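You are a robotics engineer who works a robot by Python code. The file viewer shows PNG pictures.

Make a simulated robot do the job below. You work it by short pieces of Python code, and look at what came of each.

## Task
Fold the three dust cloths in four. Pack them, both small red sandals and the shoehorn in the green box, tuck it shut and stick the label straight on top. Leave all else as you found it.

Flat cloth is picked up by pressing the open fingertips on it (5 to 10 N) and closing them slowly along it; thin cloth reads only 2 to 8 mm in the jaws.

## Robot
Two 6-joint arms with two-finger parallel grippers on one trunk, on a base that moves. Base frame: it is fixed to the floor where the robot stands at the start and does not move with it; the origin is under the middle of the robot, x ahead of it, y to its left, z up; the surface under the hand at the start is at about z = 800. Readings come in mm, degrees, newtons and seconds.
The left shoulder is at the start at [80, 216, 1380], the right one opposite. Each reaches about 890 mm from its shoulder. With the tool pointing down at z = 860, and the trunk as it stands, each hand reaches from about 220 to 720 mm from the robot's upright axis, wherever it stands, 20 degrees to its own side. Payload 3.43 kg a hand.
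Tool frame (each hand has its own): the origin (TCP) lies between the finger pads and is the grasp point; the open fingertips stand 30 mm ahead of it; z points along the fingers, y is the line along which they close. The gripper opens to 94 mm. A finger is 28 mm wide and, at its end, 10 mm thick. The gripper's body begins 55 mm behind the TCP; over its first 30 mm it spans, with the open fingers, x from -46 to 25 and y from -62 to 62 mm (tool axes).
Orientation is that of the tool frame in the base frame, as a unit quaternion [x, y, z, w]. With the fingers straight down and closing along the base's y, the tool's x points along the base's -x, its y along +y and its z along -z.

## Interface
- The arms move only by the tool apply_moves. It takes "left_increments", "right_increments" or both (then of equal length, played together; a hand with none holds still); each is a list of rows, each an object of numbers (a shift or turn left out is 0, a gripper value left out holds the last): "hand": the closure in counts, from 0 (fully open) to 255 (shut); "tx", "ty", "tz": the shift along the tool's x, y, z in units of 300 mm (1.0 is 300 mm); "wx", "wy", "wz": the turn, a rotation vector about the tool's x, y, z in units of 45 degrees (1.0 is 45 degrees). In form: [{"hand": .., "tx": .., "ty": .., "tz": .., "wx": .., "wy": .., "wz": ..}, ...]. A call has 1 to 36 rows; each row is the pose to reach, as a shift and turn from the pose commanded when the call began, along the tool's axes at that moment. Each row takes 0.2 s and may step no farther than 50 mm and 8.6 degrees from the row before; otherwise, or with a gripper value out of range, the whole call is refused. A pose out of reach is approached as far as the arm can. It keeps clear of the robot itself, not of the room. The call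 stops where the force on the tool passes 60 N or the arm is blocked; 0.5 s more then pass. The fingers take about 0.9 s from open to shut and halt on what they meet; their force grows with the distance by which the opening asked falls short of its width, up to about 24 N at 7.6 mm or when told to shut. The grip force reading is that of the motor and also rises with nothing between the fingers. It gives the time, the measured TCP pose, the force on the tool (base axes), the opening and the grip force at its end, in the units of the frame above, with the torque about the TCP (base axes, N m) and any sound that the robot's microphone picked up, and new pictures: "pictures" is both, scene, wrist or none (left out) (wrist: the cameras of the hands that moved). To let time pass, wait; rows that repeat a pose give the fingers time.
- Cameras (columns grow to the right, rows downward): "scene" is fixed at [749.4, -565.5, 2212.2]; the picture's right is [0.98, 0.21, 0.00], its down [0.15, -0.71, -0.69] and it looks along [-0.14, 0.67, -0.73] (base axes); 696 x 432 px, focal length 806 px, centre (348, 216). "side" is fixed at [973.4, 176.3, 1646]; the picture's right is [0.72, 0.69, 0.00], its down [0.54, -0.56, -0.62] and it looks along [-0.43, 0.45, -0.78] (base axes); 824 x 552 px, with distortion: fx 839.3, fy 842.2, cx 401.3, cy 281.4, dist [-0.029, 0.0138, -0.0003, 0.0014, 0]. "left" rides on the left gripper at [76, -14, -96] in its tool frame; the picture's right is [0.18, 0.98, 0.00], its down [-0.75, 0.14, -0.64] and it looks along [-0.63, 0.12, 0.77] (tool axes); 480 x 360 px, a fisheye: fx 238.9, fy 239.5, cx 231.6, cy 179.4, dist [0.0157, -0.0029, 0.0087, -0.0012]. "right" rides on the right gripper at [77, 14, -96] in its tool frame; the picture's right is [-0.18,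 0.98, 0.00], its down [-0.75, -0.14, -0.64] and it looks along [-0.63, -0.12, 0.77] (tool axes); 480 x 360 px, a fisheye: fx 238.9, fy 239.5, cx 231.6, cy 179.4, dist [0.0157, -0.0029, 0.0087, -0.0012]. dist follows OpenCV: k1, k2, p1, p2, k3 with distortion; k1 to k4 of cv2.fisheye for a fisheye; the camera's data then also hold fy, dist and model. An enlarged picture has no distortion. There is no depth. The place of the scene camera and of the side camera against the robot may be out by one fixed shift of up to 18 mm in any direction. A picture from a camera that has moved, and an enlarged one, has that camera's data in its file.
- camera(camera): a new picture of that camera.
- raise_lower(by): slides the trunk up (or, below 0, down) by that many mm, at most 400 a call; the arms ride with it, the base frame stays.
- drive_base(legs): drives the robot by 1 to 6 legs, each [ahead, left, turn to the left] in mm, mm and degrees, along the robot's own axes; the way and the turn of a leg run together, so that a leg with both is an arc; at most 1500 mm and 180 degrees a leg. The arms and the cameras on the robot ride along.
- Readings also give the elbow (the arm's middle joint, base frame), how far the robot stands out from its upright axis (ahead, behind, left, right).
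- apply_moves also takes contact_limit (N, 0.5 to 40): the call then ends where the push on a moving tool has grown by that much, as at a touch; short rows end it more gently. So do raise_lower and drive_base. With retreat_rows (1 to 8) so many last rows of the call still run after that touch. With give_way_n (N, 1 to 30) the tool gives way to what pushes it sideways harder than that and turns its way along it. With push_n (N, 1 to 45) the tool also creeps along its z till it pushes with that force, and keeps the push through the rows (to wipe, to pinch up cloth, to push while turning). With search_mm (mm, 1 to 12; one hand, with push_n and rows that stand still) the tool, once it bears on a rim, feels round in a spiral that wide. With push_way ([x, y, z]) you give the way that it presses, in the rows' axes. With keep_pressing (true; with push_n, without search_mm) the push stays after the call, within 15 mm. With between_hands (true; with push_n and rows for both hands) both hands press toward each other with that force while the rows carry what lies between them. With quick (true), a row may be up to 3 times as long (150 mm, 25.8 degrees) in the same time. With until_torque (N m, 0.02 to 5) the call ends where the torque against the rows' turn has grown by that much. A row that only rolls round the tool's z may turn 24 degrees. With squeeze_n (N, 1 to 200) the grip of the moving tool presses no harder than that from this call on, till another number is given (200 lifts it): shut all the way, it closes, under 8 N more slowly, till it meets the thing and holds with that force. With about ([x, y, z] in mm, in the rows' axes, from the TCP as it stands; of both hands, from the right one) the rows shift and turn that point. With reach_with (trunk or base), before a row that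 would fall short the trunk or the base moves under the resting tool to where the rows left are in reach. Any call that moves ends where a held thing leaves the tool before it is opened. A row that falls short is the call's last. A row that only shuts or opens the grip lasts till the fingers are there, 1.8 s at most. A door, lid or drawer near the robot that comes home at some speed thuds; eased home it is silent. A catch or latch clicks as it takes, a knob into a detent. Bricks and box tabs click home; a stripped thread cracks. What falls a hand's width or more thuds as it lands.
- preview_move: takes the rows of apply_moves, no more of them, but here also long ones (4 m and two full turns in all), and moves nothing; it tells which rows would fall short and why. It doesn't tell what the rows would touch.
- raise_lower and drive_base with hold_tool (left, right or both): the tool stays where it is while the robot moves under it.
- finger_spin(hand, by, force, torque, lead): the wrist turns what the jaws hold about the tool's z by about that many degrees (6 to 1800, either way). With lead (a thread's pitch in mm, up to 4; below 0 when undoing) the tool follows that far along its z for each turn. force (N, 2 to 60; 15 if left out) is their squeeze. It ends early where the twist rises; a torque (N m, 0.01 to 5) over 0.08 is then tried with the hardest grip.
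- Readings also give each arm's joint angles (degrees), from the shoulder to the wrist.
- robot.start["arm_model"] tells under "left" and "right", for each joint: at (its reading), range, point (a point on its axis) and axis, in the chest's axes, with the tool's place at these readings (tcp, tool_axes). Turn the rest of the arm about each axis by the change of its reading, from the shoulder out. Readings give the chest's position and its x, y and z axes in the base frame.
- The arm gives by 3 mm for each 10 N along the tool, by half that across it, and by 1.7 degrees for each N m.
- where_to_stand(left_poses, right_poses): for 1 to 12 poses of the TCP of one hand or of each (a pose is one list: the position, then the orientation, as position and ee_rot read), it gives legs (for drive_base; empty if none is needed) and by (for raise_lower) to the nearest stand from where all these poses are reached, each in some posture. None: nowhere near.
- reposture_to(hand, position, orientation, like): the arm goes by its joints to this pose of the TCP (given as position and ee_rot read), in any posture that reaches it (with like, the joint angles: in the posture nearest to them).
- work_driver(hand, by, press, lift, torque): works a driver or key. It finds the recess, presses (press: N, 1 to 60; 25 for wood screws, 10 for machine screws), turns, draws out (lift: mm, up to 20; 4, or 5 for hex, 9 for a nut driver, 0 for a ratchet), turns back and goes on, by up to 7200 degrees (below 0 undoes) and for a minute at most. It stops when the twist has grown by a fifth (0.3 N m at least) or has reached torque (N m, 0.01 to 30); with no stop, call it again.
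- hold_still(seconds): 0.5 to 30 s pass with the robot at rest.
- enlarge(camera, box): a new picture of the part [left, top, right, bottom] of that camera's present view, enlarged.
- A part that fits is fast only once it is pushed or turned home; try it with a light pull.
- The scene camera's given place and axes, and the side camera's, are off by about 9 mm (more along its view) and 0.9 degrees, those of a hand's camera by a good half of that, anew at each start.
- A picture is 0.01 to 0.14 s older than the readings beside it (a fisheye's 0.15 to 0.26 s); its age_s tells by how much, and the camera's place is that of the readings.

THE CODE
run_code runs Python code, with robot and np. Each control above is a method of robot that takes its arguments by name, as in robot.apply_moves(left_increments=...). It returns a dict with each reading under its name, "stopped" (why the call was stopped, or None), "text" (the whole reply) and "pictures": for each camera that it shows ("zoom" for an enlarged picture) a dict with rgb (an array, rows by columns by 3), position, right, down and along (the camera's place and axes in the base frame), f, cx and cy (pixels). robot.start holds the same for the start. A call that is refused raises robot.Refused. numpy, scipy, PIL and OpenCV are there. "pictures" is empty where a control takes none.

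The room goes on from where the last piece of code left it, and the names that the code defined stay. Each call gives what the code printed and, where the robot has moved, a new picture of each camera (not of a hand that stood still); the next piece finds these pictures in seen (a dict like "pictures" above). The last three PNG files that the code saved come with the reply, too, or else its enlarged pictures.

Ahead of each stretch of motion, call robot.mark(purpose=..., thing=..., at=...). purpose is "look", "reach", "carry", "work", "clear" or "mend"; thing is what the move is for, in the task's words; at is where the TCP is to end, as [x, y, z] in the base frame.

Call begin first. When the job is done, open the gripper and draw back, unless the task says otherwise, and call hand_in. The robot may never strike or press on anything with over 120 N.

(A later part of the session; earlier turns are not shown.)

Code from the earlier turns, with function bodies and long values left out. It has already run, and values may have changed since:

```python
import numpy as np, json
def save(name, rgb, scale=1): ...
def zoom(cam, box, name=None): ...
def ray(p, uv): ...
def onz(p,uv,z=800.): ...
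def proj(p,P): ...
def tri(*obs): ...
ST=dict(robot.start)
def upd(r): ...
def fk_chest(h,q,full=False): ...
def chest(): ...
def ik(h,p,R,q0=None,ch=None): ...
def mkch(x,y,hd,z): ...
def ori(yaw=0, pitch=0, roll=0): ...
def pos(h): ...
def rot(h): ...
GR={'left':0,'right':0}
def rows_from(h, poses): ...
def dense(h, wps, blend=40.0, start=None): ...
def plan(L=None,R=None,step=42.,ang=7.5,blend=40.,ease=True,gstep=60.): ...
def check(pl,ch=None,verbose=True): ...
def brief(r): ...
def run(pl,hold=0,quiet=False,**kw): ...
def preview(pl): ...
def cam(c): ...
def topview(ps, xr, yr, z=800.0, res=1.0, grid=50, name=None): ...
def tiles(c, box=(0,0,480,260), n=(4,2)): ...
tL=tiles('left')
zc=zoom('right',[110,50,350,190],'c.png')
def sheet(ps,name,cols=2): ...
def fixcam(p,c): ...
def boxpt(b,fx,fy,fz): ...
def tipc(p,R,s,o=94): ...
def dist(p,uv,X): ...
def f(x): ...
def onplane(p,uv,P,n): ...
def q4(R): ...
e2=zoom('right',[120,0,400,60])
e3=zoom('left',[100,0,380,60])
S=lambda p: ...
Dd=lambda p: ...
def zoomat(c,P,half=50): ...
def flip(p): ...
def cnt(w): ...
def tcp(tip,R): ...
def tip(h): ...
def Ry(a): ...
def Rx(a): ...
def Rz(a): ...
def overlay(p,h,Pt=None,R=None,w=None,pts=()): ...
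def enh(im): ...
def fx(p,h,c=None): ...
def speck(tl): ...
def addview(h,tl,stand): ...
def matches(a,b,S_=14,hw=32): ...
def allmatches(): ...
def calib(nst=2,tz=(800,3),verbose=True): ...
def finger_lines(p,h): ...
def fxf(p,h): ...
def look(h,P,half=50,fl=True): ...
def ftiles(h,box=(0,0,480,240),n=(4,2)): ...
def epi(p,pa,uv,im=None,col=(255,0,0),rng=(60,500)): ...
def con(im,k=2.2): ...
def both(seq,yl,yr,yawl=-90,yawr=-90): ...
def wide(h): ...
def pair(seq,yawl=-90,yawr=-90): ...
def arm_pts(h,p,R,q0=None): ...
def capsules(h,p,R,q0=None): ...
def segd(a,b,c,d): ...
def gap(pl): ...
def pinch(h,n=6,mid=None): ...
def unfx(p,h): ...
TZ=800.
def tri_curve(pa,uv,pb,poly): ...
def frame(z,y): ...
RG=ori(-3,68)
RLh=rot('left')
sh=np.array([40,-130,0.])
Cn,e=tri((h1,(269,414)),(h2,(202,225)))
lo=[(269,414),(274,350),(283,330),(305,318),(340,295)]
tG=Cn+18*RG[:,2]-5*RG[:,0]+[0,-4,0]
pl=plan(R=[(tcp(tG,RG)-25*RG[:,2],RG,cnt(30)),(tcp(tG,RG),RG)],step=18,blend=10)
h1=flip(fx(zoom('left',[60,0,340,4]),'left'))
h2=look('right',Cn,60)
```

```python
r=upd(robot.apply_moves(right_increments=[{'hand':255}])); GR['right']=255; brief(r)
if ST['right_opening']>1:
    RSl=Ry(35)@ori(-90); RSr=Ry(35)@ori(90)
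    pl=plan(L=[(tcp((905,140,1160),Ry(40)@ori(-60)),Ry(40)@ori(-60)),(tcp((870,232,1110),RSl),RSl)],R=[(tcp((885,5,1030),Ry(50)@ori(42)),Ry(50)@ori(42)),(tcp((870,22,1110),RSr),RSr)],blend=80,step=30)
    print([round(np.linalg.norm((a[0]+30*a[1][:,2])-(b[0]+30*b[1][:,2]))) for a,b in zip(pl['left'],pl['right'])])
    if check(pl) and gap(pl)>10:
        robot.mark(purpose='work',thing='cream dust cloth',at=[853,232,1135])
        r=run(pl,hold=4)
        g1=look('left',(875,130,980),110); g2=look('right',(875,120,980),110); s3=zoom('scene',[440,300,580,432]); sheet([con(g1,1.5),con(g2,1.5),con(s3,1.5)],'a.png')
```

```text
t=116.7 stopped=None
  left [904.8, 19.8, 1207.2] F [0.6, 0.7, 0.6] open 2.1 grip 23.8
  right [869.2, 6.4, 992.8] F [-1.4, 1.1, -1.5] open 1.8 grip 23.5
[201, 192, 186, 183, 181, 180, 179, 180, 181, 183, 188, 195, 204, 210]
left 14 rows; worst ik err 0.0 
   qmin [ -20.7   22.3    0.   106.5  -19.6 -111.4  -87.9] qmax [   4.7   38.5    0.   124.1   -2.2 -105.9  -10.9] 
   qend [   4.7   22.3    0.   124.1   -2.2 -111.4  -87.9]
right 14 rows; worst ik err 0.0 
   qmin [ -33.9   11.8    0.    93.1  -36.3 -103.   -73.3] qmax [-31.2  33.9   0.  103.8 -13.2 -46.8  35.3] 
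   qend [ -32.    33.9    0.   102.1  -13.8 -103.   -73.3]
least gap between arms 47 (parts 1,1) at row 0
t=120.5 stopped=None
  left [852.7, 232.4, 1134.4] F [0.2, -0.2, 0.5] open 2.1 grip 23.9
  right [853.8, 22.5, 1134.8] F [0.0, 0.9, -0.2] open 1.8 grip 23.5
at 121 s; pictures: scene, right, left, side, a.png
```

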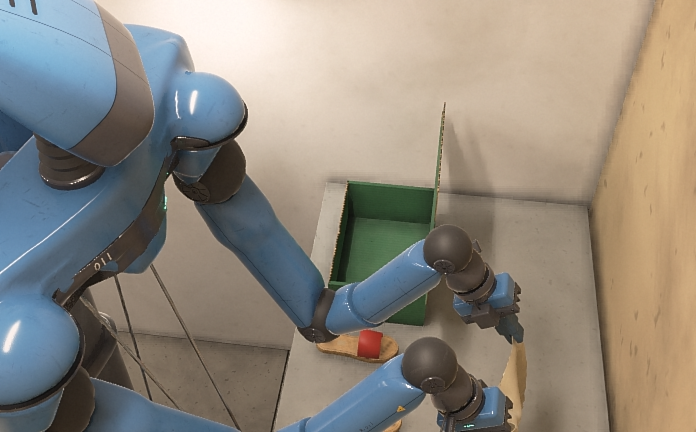

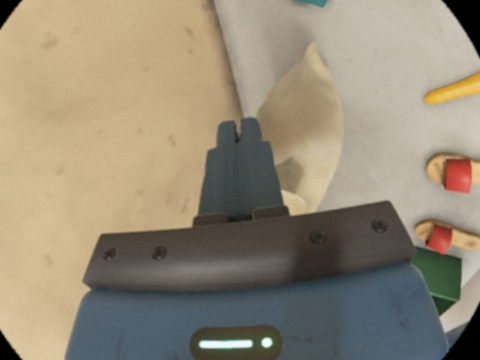

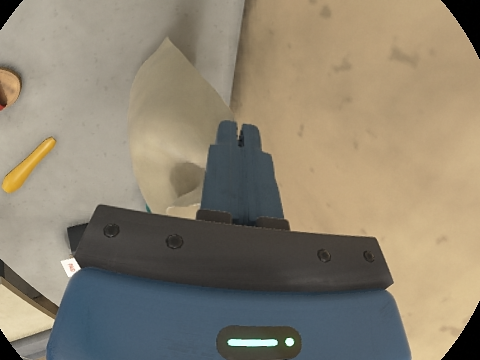

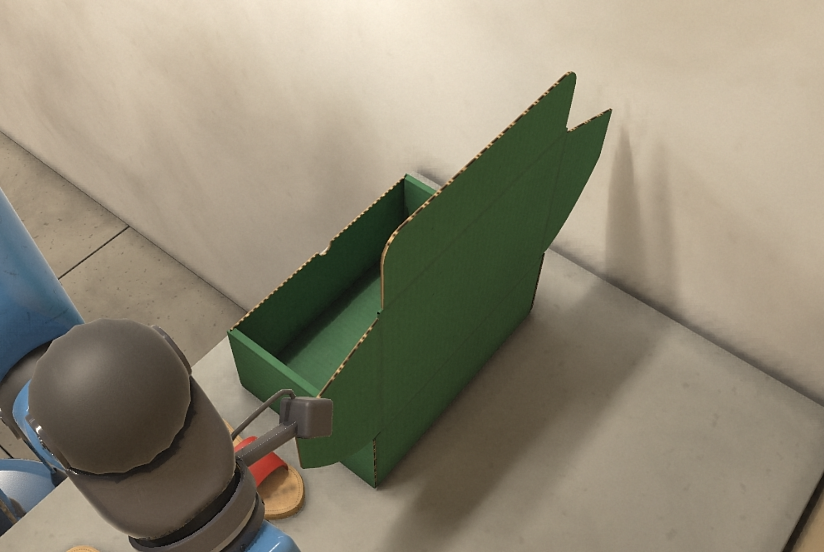

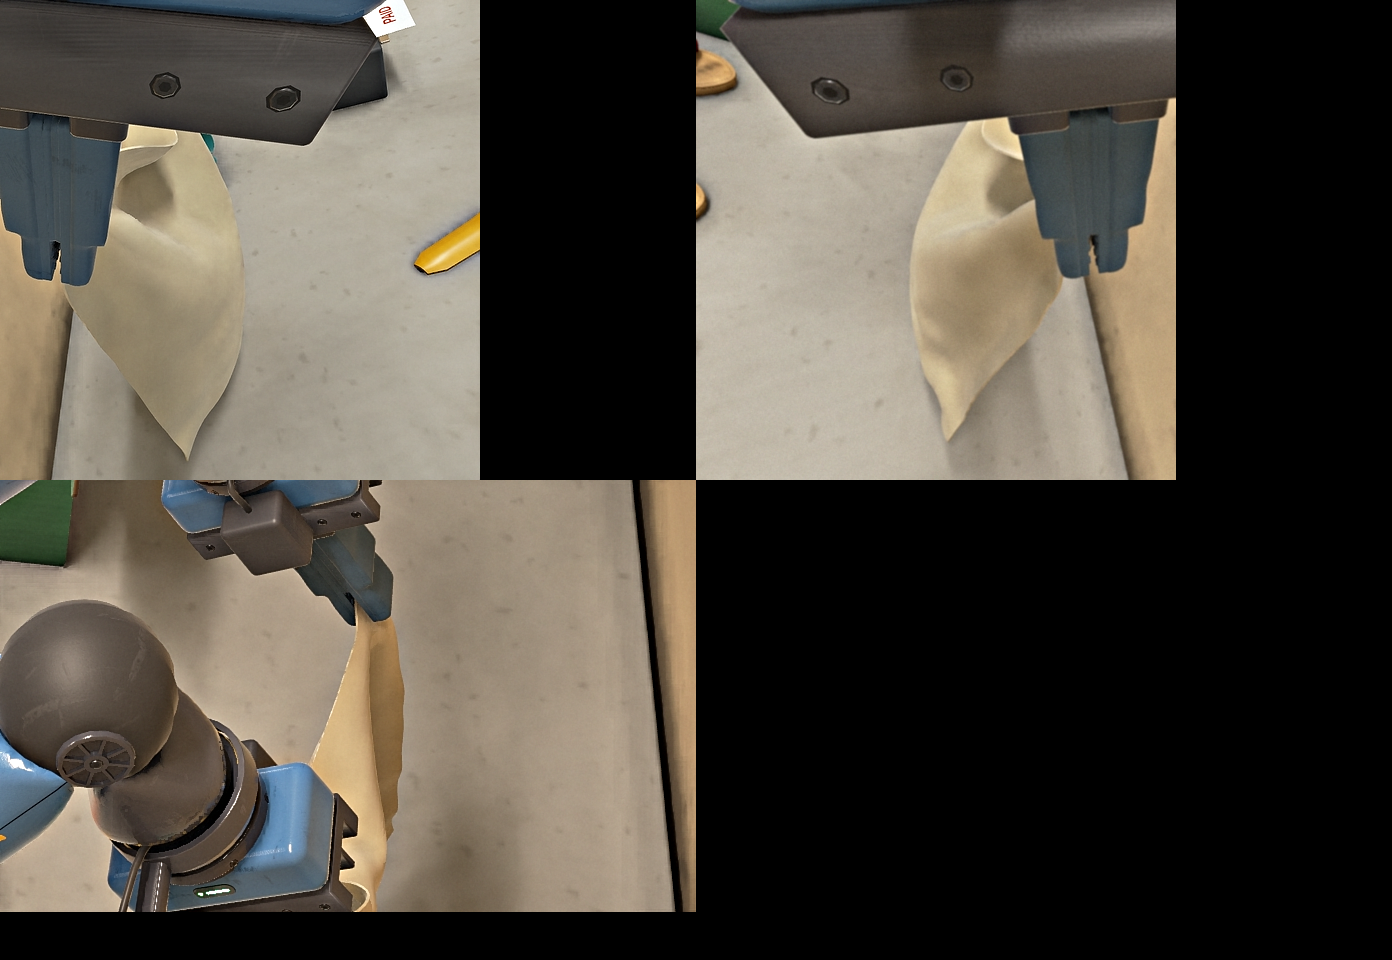

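```python
pl=plan(L=[(tcp((870,238,1110),RSl),RSl)],R=[(tcp((870,10,1110),RSr),RSr)],step=6,ease=False)
r=run(pl,hold=3)
g1=look('left',(875,130,980),110); g2=look('right',(875,120,980),110); s3=zoom('scene',[440,300,580,432]); sheet([con(g1,1.5),con(g2,1.5),con(s3,1.5)],'a.png')
```

```text
t=123.4 stopped=None
  left [853.0, 237.9, 1134.4] F [1.1, -1.2, 0.2] open 2.1 grip 23.5
  right [852.5, 9.7, 1135.0] F [0.7, 0.0, 0.3] open 1.8 grip 23.8
at 123 s; pictures: scene, right, left, side, a.png
```

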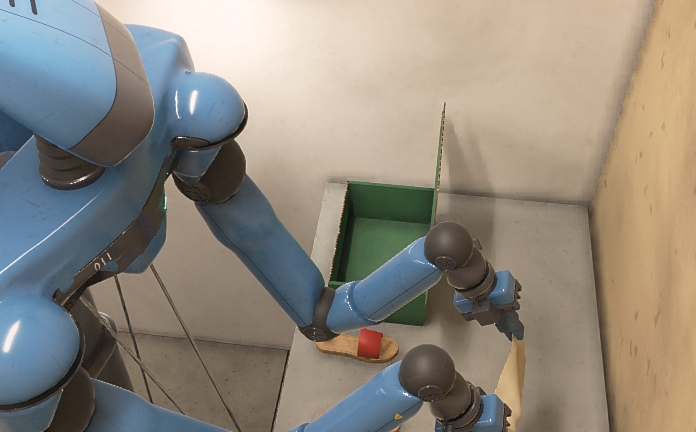

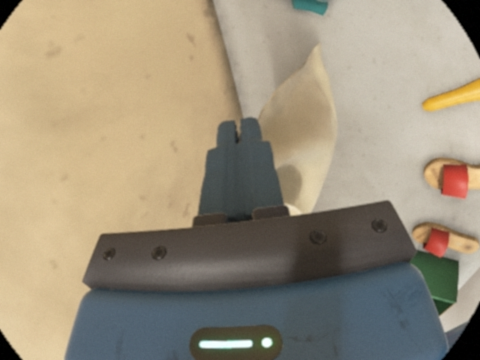

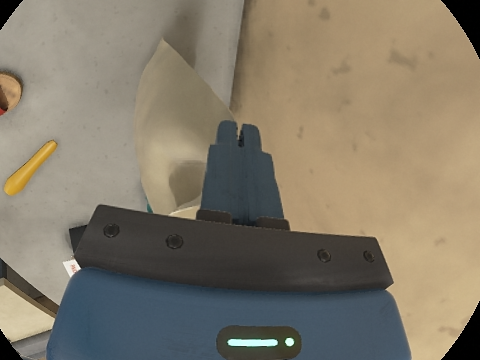

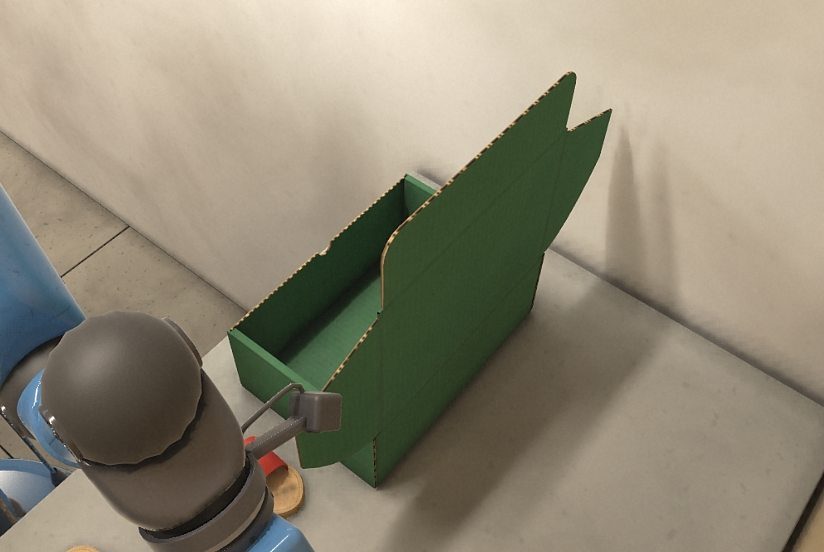

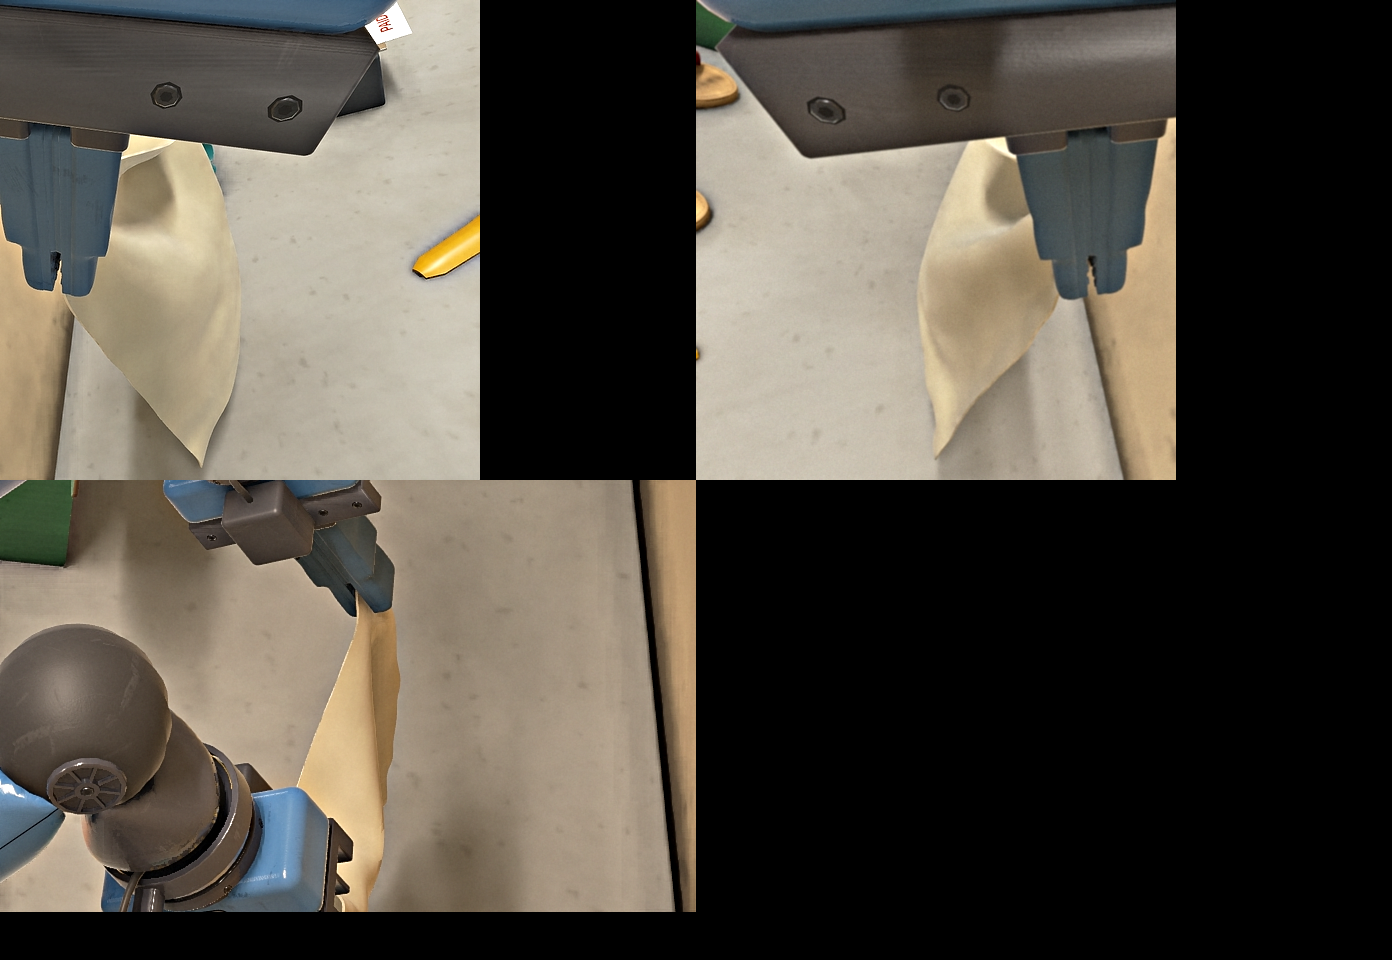

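```python
pl=plan(L=[(tcp((870,243,1110),RSl),RSl)],R=[(tcp((870,3,1110),RSr),RSr)],step=6,ease=False)
r=run(pl,hold=3)
g1=look('left',(875,130,980),110); g2=look('right',(875,120,980),110); s3=zoom('scene',[440,300,580,432]); sheet([con(g1,1.5),con(g2,1.5),con(s3,1.5)],'a.png')
```

```text
t=124.5 stopped=None
  left [852.3, 243.0, 1134.9] F [2.5, 0.7, 0.6] open 2.1 grip 24.1
  right [853.0, 3.1, 1134.8] F [-0.4, -1.3, -1.5] open 1.8 grip 23.7
at 125 s; pictures: scene, right, left, side, a.png
```

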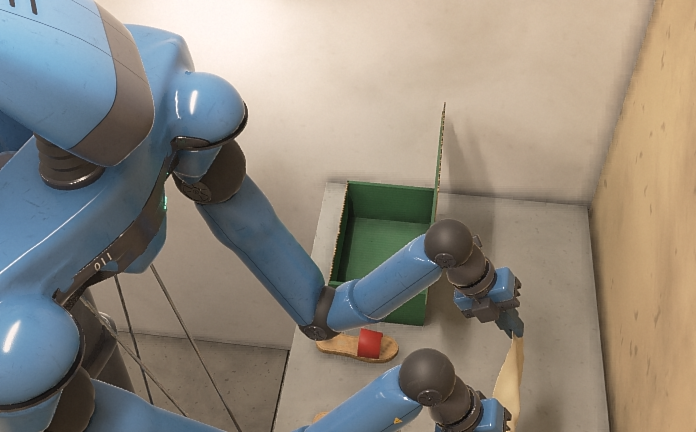

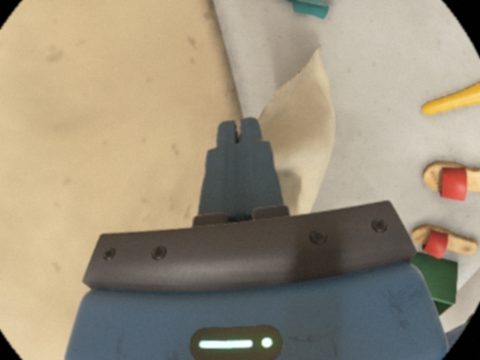

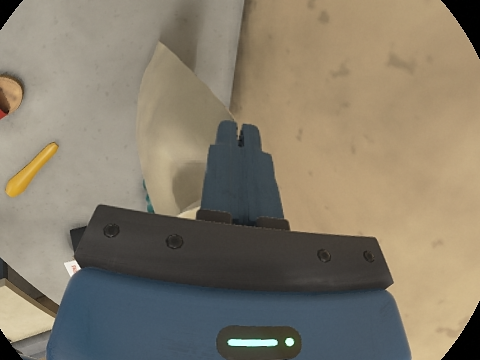

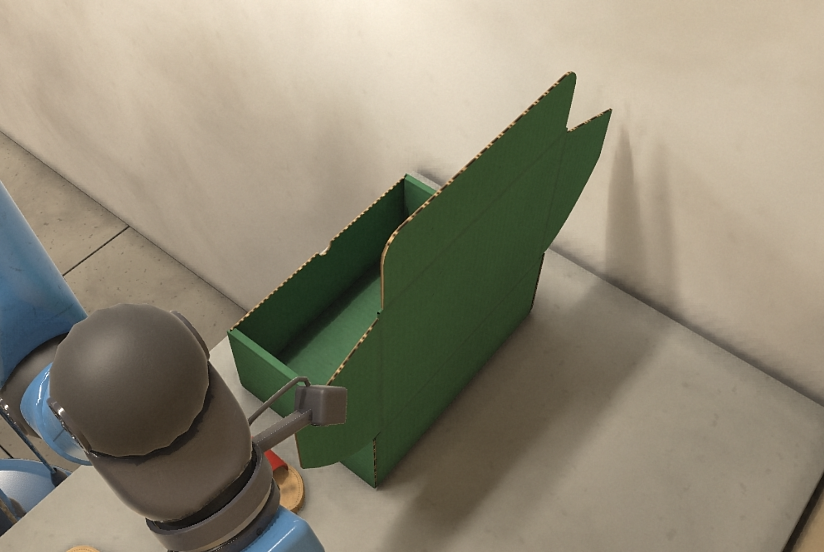

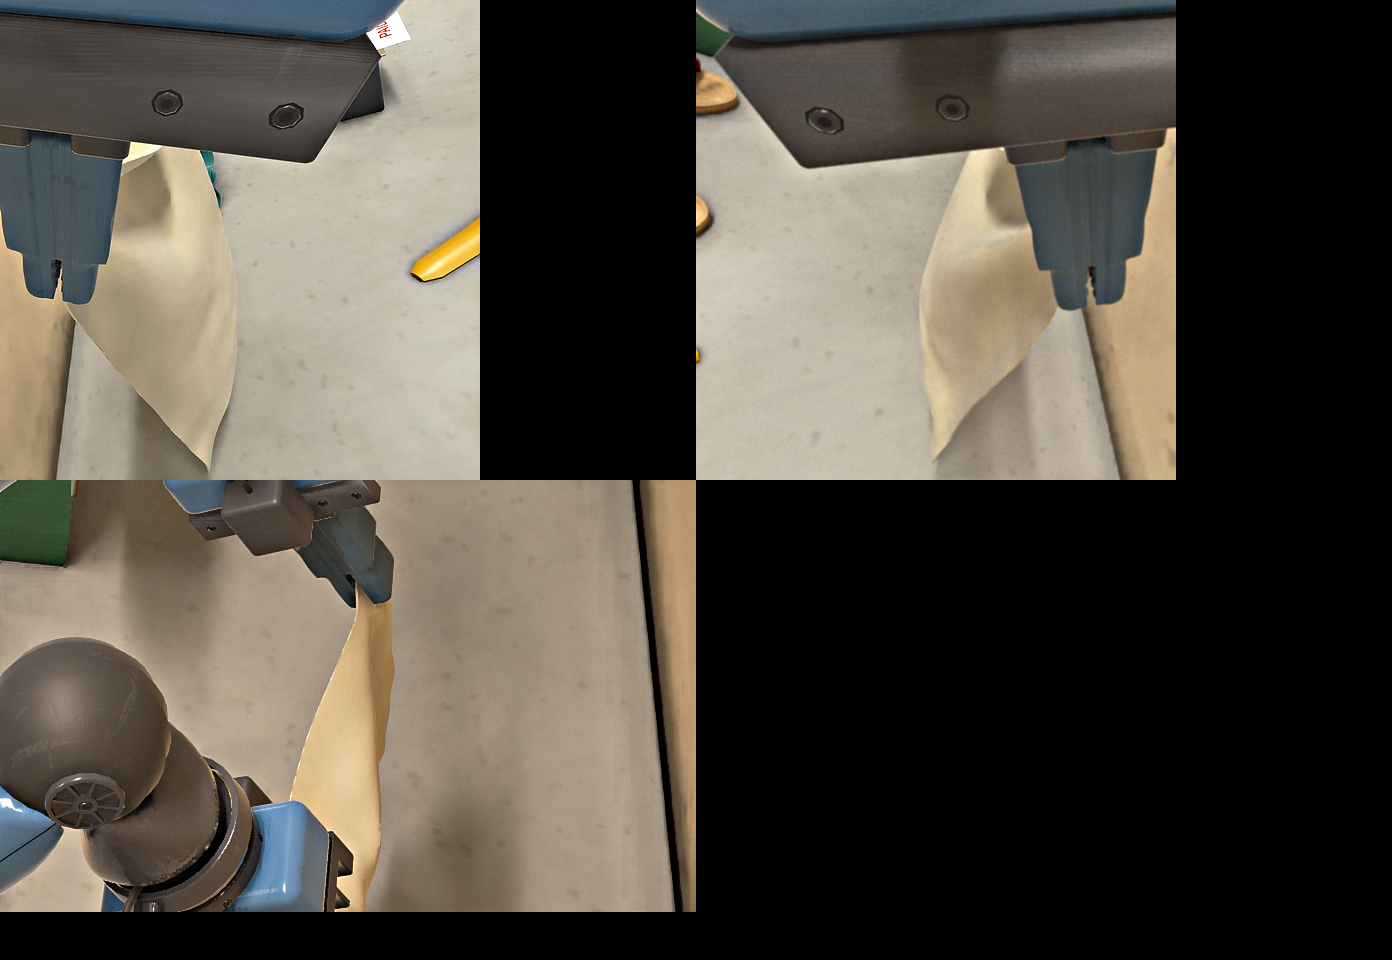

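```python
seq=[(800,1100,36),(728,1080,37),(765,1050,35),(850,995,33),(935,935,32)]
pl=plan(**both(seq,250,-4,-90,90),step=24,blend=20)
if check(pl):
    robot.mark(purpose='work',thing='cream dust cloth',at=[919,250,960])
    r=run(pl)
    tl=wide('left'); tr=wide('right')
    topview(tl,(700,1000),(-100,330),z=TZ+1,res=.6,name='a.png'); topview(tr,(700,1000),(-100,330),z=TZ+1,res=.6,name='b.png')
```

```text
left 18 rows; worst ik err 0.0 
   qmin [   6.5   -0.3    0.    94.9   -0.8 -113.9  -89.4] qmax [  7.5  20.7   0.  146.5  -0.4 -80.7 -89.1] 
   qend [  7.5  17.8   0.   94.9  -0.4 -80.7 -89.4]
right 18 rows; worst ik err 0.0 
   qmin [ -37.1   13.3    0.    72.1  -17.5 -109.2  -74.8] qmax [-26.2  32.1   0.  127.9  -9.9 -73.7 -71.4] 
   qend [-26.2  32.1   0.   72.1  -9.9 -73.7 -71.8]
t=128.6 stopped=None
  left [920.1, 250.8, 960.5] F [-0.1, 1.4, 0.4] open 2.1 grip 24.5
  right [918.9, -4.4, 960.2] F [0.3, -0.4, 1.4] open 1.8 grip 24.1
at 129 s; pictures: scene, right, left, side, a.png, b.png
```

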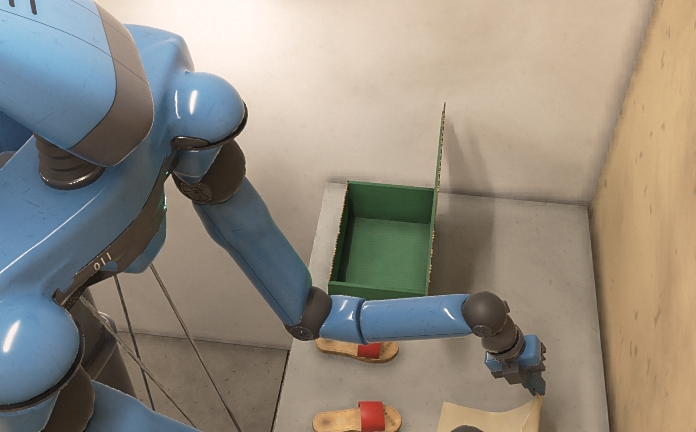

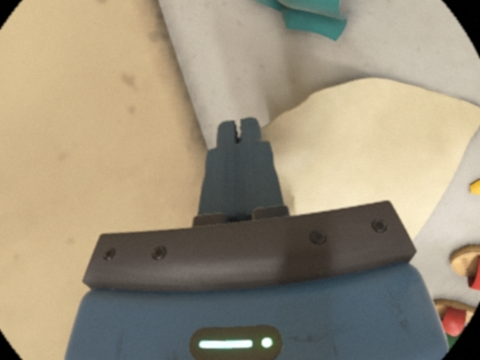

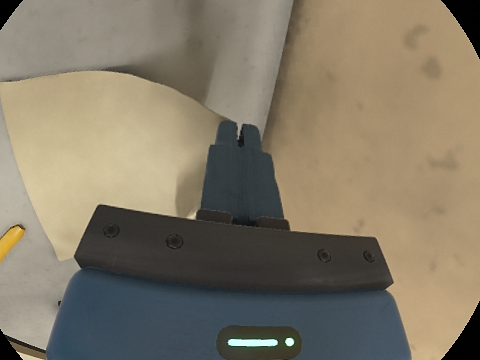

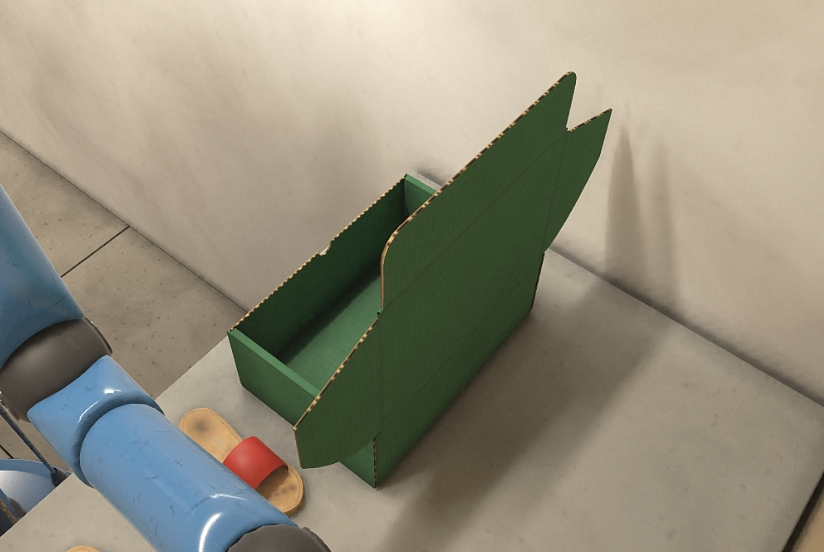

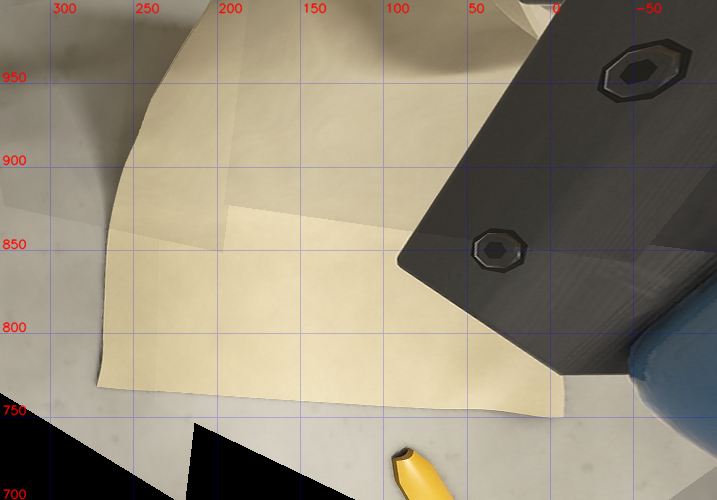

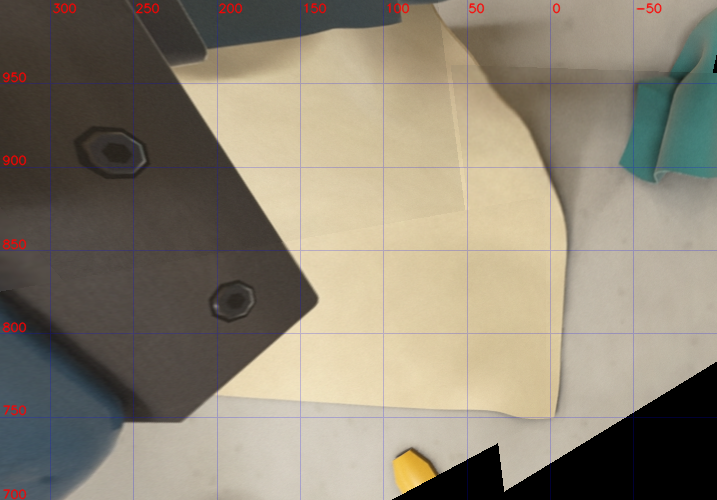

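```python
seq=[((912,258,895),(902,-4,895),30),((845,264,850),(828,-1,850),25),((784,265,812),(766,1,812),20)]
pl=plan(**pair(seq,-94,86),step=20,blend=25)
if check(pl):
    robot.mark(purpose='work',thing='cream dust cloth',at=[774,265,840])
    r=run(pl)
    h1=look('left',(790,255,805),70); h2=look('right',(772,10,805),70); sheet([con(h1,1.5),con(h2,1.5)],'a.png')
    tl=wide('left'); tr=wide('right')
    topview(tl,(720,940),(-60,320),z=TZ+1,res=.5,name='b.png'); topview(tr,(720,940),(-60,320),z=TZ+1,res=.5,name='c.png')
```

```text
left 12 rows; worst ik err 0.0 
   qmin [  7.7  -1.6   0.   94.4  -0.5 -79.8 -95.6] qmax [  9.8  17.    0.  101.1   0.6 -78.1 -90. ] 
   qend [  9.8  -1.6   0.  101.1   0.6 -79.6 -95.6]
right 12 rows; worst ik err 0.0 
   qmin [-32.1  11.1   0.   72.7 -10.  -78.6 -70.8] qmax [-26.4  30.9   0.   85.8  -8.1 -73.1 -61.8] 
   qend [-32.1  11.1   0.   85.8  -8.1 -78.6 -61.8]
t=131.4 stopped=None
  left [773.0, 265.0, 841.9] F [2.0, 0.1, 1.7] open 2.1 grip 24.4
  right [755.0, 0.8, 841.5] F [1.4, -1.6, 2.4] open 1.8 grip 23.4
at 131 s; pictures: scene, right, left, side, a.png, b.png, c.png
```

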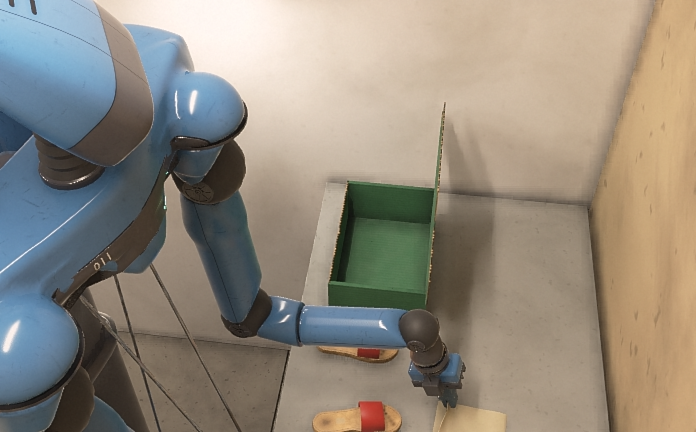

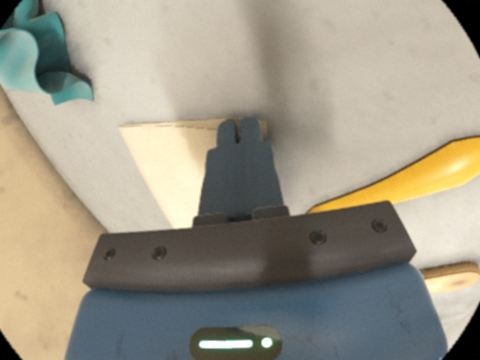

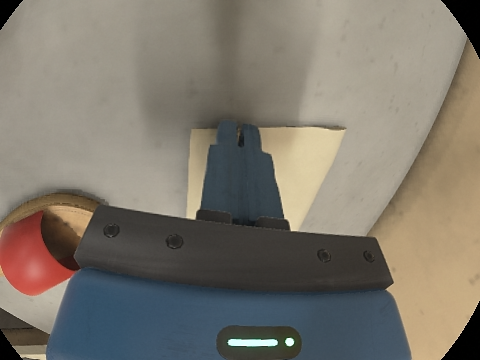

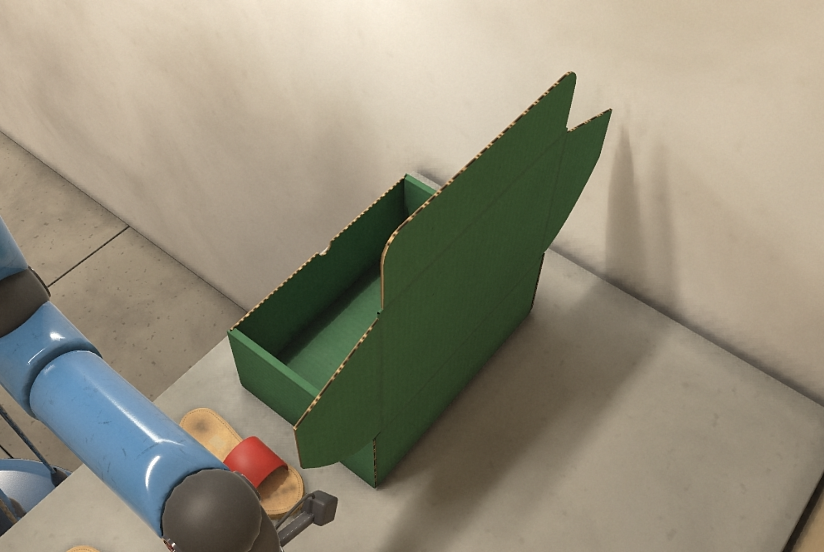

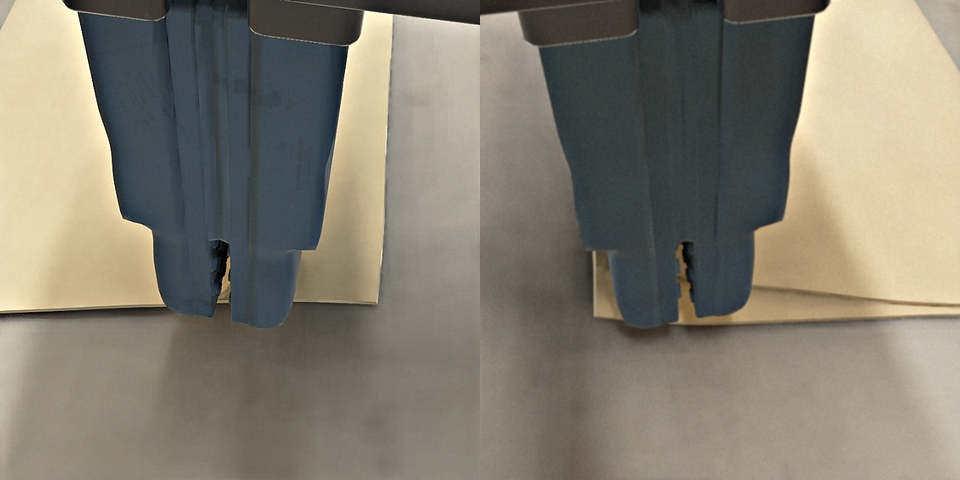

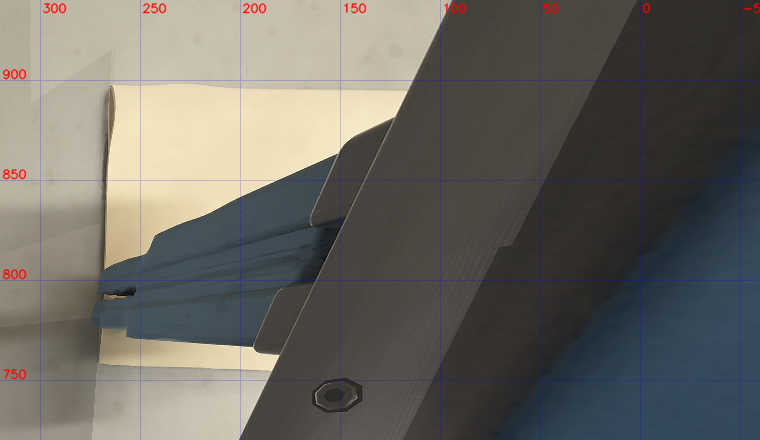

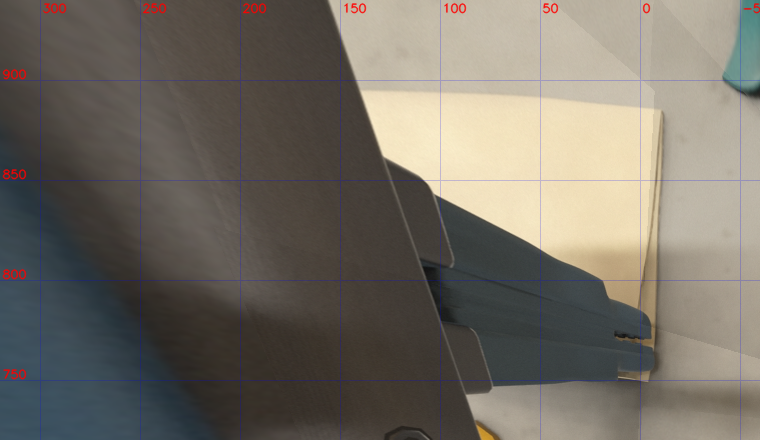

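```python
ZC=fx(zc,'right'); E3=fx(e3,'left'); E2=fx(e2,'right')
lab=[fx(p,'left') for p in tL]
for p in lab[1:3]: print(p['rgb'].shape, proj(p,(700,-200,865)))
save('a.png',np.hstack([lab[1]['rgb'],ZC['rgb']]))
for h,tp,tz in [('right',(560,0,960),1380),('right',(560,0,960),1500),('right',(560,-160,810),1380),('right',(560,-160,810),1500),('right',(820,131,800),1380),('right',(820,131,965),1380),('right',(820,131,800),1450),('left',(820,131,965),1380),('left',(825,290,810),1380),('left',(825,150,940),1380),('left',(975,250,805),1300),('left',(975,130,960),1300),('left',(885,-30,800),1380),('right',(885,-30,800),1380),('right',(885,-30,965),1380)]:
    cp,cR=chest(); q,e=ik(h,tcp(tp,ori(0)),ori(0),[0,20,0,80,0,-100,0],(np.array([cp[0],cp[1],tz]),cR)); print(h,tp,tz,q,round(e))
```

```text
(480, 480, 3) [251.9 419.6]
(480, 480, 3) [171.4 -38.3]
right (560, 0, 960) 1380 [ -41.2   -5.7    0.   128.3    0.  -115.    33. ] 55
right (560, 0, 960) 1500 [ -41.2   -5.7    0.   113.     0.  -107.3   33. ] 0
right (560, -160, 810) 1380 [ -10.7  -14.4    0.   115.6   -0.  -101.2    2.5] 0
right (560, -160, 810) 1500 [-10.7 -12.4   0.   92.1  -0.  -79.7   2.5] 0
right (820, 131, 800) 1380 [-38.2  54.3   0.   12.5   0.  -65.7  30. ] 11
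right (820, 131, 965) 1380 [ -38.2   46.5    0.    57.8    0.  -104.3   30. ] 0
right (820, 131, 800) 1450 [-38.2  49.1   0.   12.5   0.  -57.6  30. ] 44
left (820, 131, 965) 1380 [  -6.8   24.     0.    94.     0.  -115.    15. ] 27
left (825, 290, 810) 1380 [ 12.4  18.4   0.   77.7  -0.  -96.1  -4.3] 0
left (825, 150, 940) 1380 [  -4.5   23.4    0.    92.6    0.  -115.    12.7] 9
left (975, 250, 805) 1300 [  7.7  50.6   0.   35.4   0.  -86.    0.5] 0
left (975, 130, 960) 1300 [  -3.3   55.2    0.    54.3    0.  -109.5   11.4] 0
left (885, -30, 800) 1380 [-20.2  54.1   0.   12.5   0.  -66.   28.4] 7
right (885, -30, 800) 1380 [-21.7  54.3   0.   12.5   0.  -65.7  13.5] 11
right (885, -30, 965) 1380 [ -21.7   46.6    0.    57.5    0.  -104.2   13.5] 0
at 131 s; pictures: a.png
```

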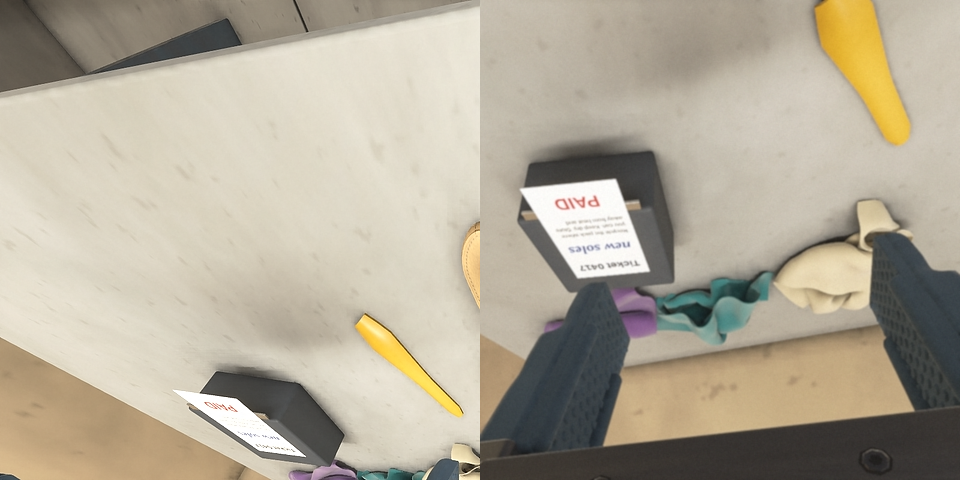

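```python
print('label corners',[tri((lab[1],a),(ZC,b)) for a,b in [((174,390),(41,188)),((238,399),(135,179)),((307,456),(170,272)),((262,450),(98,278))]])
Rl=Ry(20)@ori(-94); Rr=Ry(20)@ori(86); a=np.array([777,265,809.]); b=np.array([763,1,809.])
pl={'left':[(tcp(a,Rl),Rl,255),(tcp(a,Rl),Rl,255),(tcp(a,Rl),Rl,cnt(18)),(tcp(a,Rl),Rl,cnt(18))],'right':[(tcp(b,Rr),Rr,255),(tcp(b,Rr),Rr,255),(tcp(b,Rr),Rr,cnt(18)),(tcp(b,Rr),Rr,cnt(18))]}
r=run(pl)
RM=ori(-2)
pl=plan(L=[(tcp(a+[2,0,45],Rl),Rl,cnt(24)),(tcp((820,140,880),RM),RM,cnt(44))],R=[(tcp(b+[2,0,45],Rr),Rr,cnt(24)),((760,-70,950),ori(55,15),cnt(44))],step=25,blend=15)
if check(pl) and gap(pl)>10:
    robot.mark(purpose='reach',thing='cream dust cloth, middle of the strip',at=[820,131,835])
    r=run(pl)
    tl=wide('left'); tr=wide('right')
    topview(tl,(720,940),(-60,320),z=TZ+2,res=.5,name='a.png'); topview(tr,(720,940),(-60,320),z=TZ+2,res=.5,name='b.png')
```

```text
label corners [(array([ 645.8, -236.3,  874.8]), array([0., 0.])), (array([ 655.2, -162.9,  873.2]), array([0., 0.])), (array([ 769. , -174.3,  874.5]), array([1.1, 1.1])), (array([ 764.3, -252.1,  871.6]), array([0.4, 0.4]))]
t=132.8 stopped=None
  left [766.8, 264.9, 836.9] F [0.0, 1.7, 3.4] open 18.0 grip 0.0
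  right [753.3, 1.2, 836.7] F [0.1, -1.3, 1.4] open 17.7 grip 0.1
left 16 rows; worst ik err 0.0 
   qmin [  -5.8   -2.4    0.    86.9   -5.9 -107.6  -95.9] qmax [  9.9  20.7   0.  108.    0.6 -81.4  12. ] 
   qend [  -5.8   20.7    0.    86.9    0.  -107.6   12. ]
right 16 rows; worst ik err 0.0 
   qmin [ -32.2   11.     0.    87.5   -8.  -105.4  -62.5] qmax [-15.8  16.1   0.   99.9  11.4 -80.3 -43.3] 
   qend [ -15.8   16.1    0.    99.9   11.4 -105.4  -43.3]
least gap between arms 106 (parts 3,5) at row 11
t=136.6 stopped=None
  left [819.7, 139.9, 908.7] F [1.2, 0.4, -0.1] open 43.2 grip 0.0
  right [760.2, -69.9, 950.6] F [0.8, -0.5, -0.8] open 44.7 grip 0.0
at 137 s; pictures: scene, right, left, side, a.png, b.png
```

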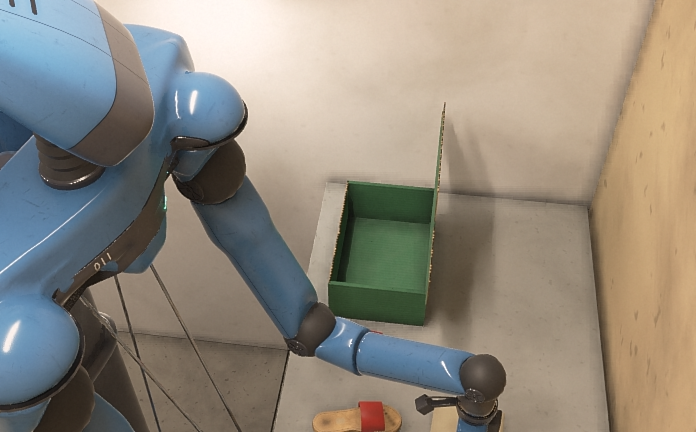

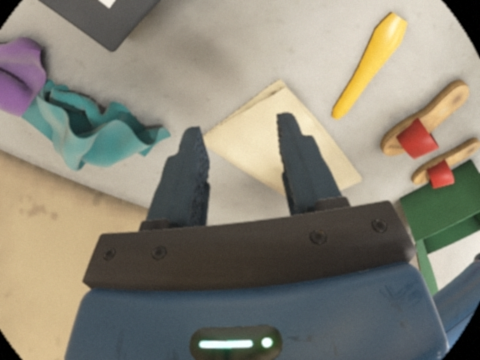

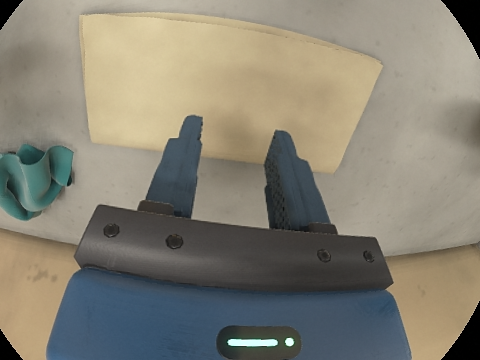

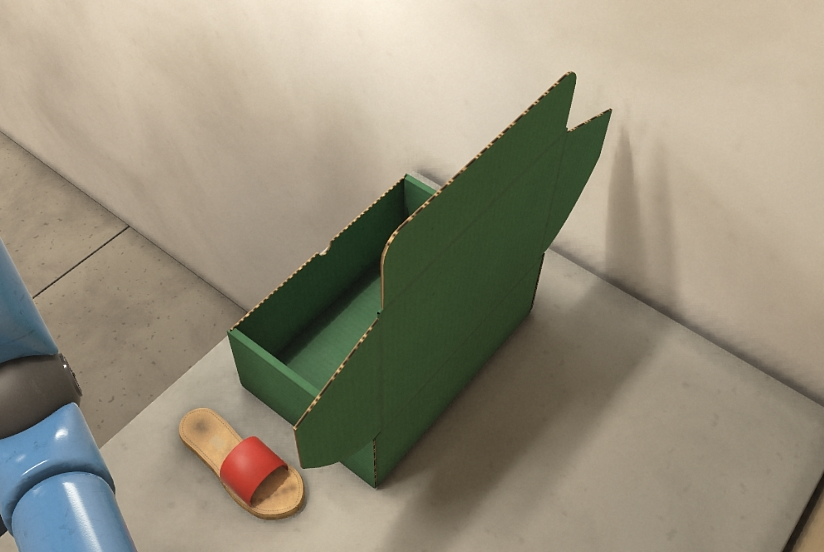

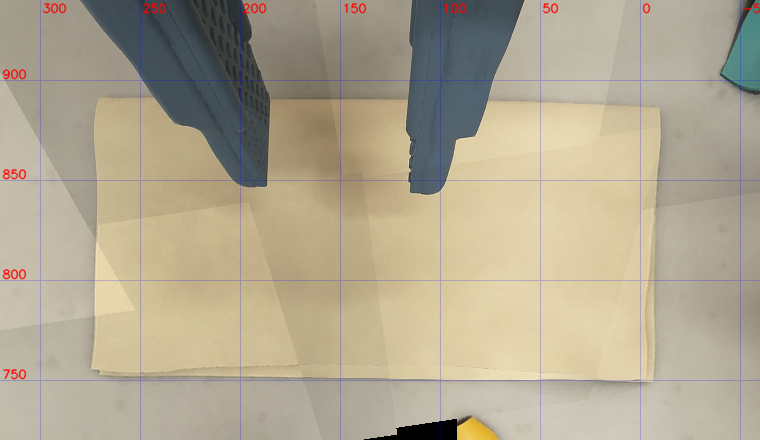

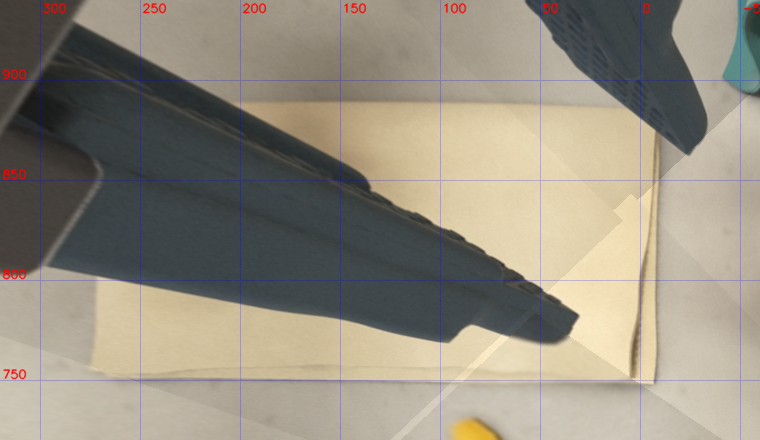

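```python
RM=ori(-1); tM=np.array([820,132,806.])
r=run(plan(L=[(tcp(tM,RM),RM)],step=25))
def pinch(h,n=8,steps=(30,16),pre=4):
    rs=[{}]*pre+[{'hand':int(cnt(w))} for w in steps]+[{'hand':255}]
    rs=[dict(tx=0.,**d) for d in rs]
    r=upd(robot.apply_moves(**{h+'_increments':rs},push_n=n)); GR[h]=255; brief(r); return r
robot.mark(purpose='work',thing='cream dust cloth, second fold',at=[820,132,834])
r=pinch('left',8,(32,20,10))
g1=look('left',(790,132,810),100); g2=look('right',(820,132,810),60); sheet([con(g1,1.5),con(g2,1.5)],'a.png')
```

```text
t=137.9 stopped=None
  left [820.5, 131.7, 835.9] F [0.7, -0.4, 0.9] open 43.2 grip 0.1
  right [760.2, -69.8, 950.4] F [0.7, -0.5, -0.8] open 44.7 grip 0.0
t=145.2 stopped=None
  left [820.5, 131.2, 832.5] F [2.5, 0.8, 7.8] open 3.0 grip 6.8
  right [759.7, -69.8, 950.7] F [0.1, -0.2, 0.4] open 44.7 grip 0.1
at 145 s; pictures: scene, left, side, a.png
```

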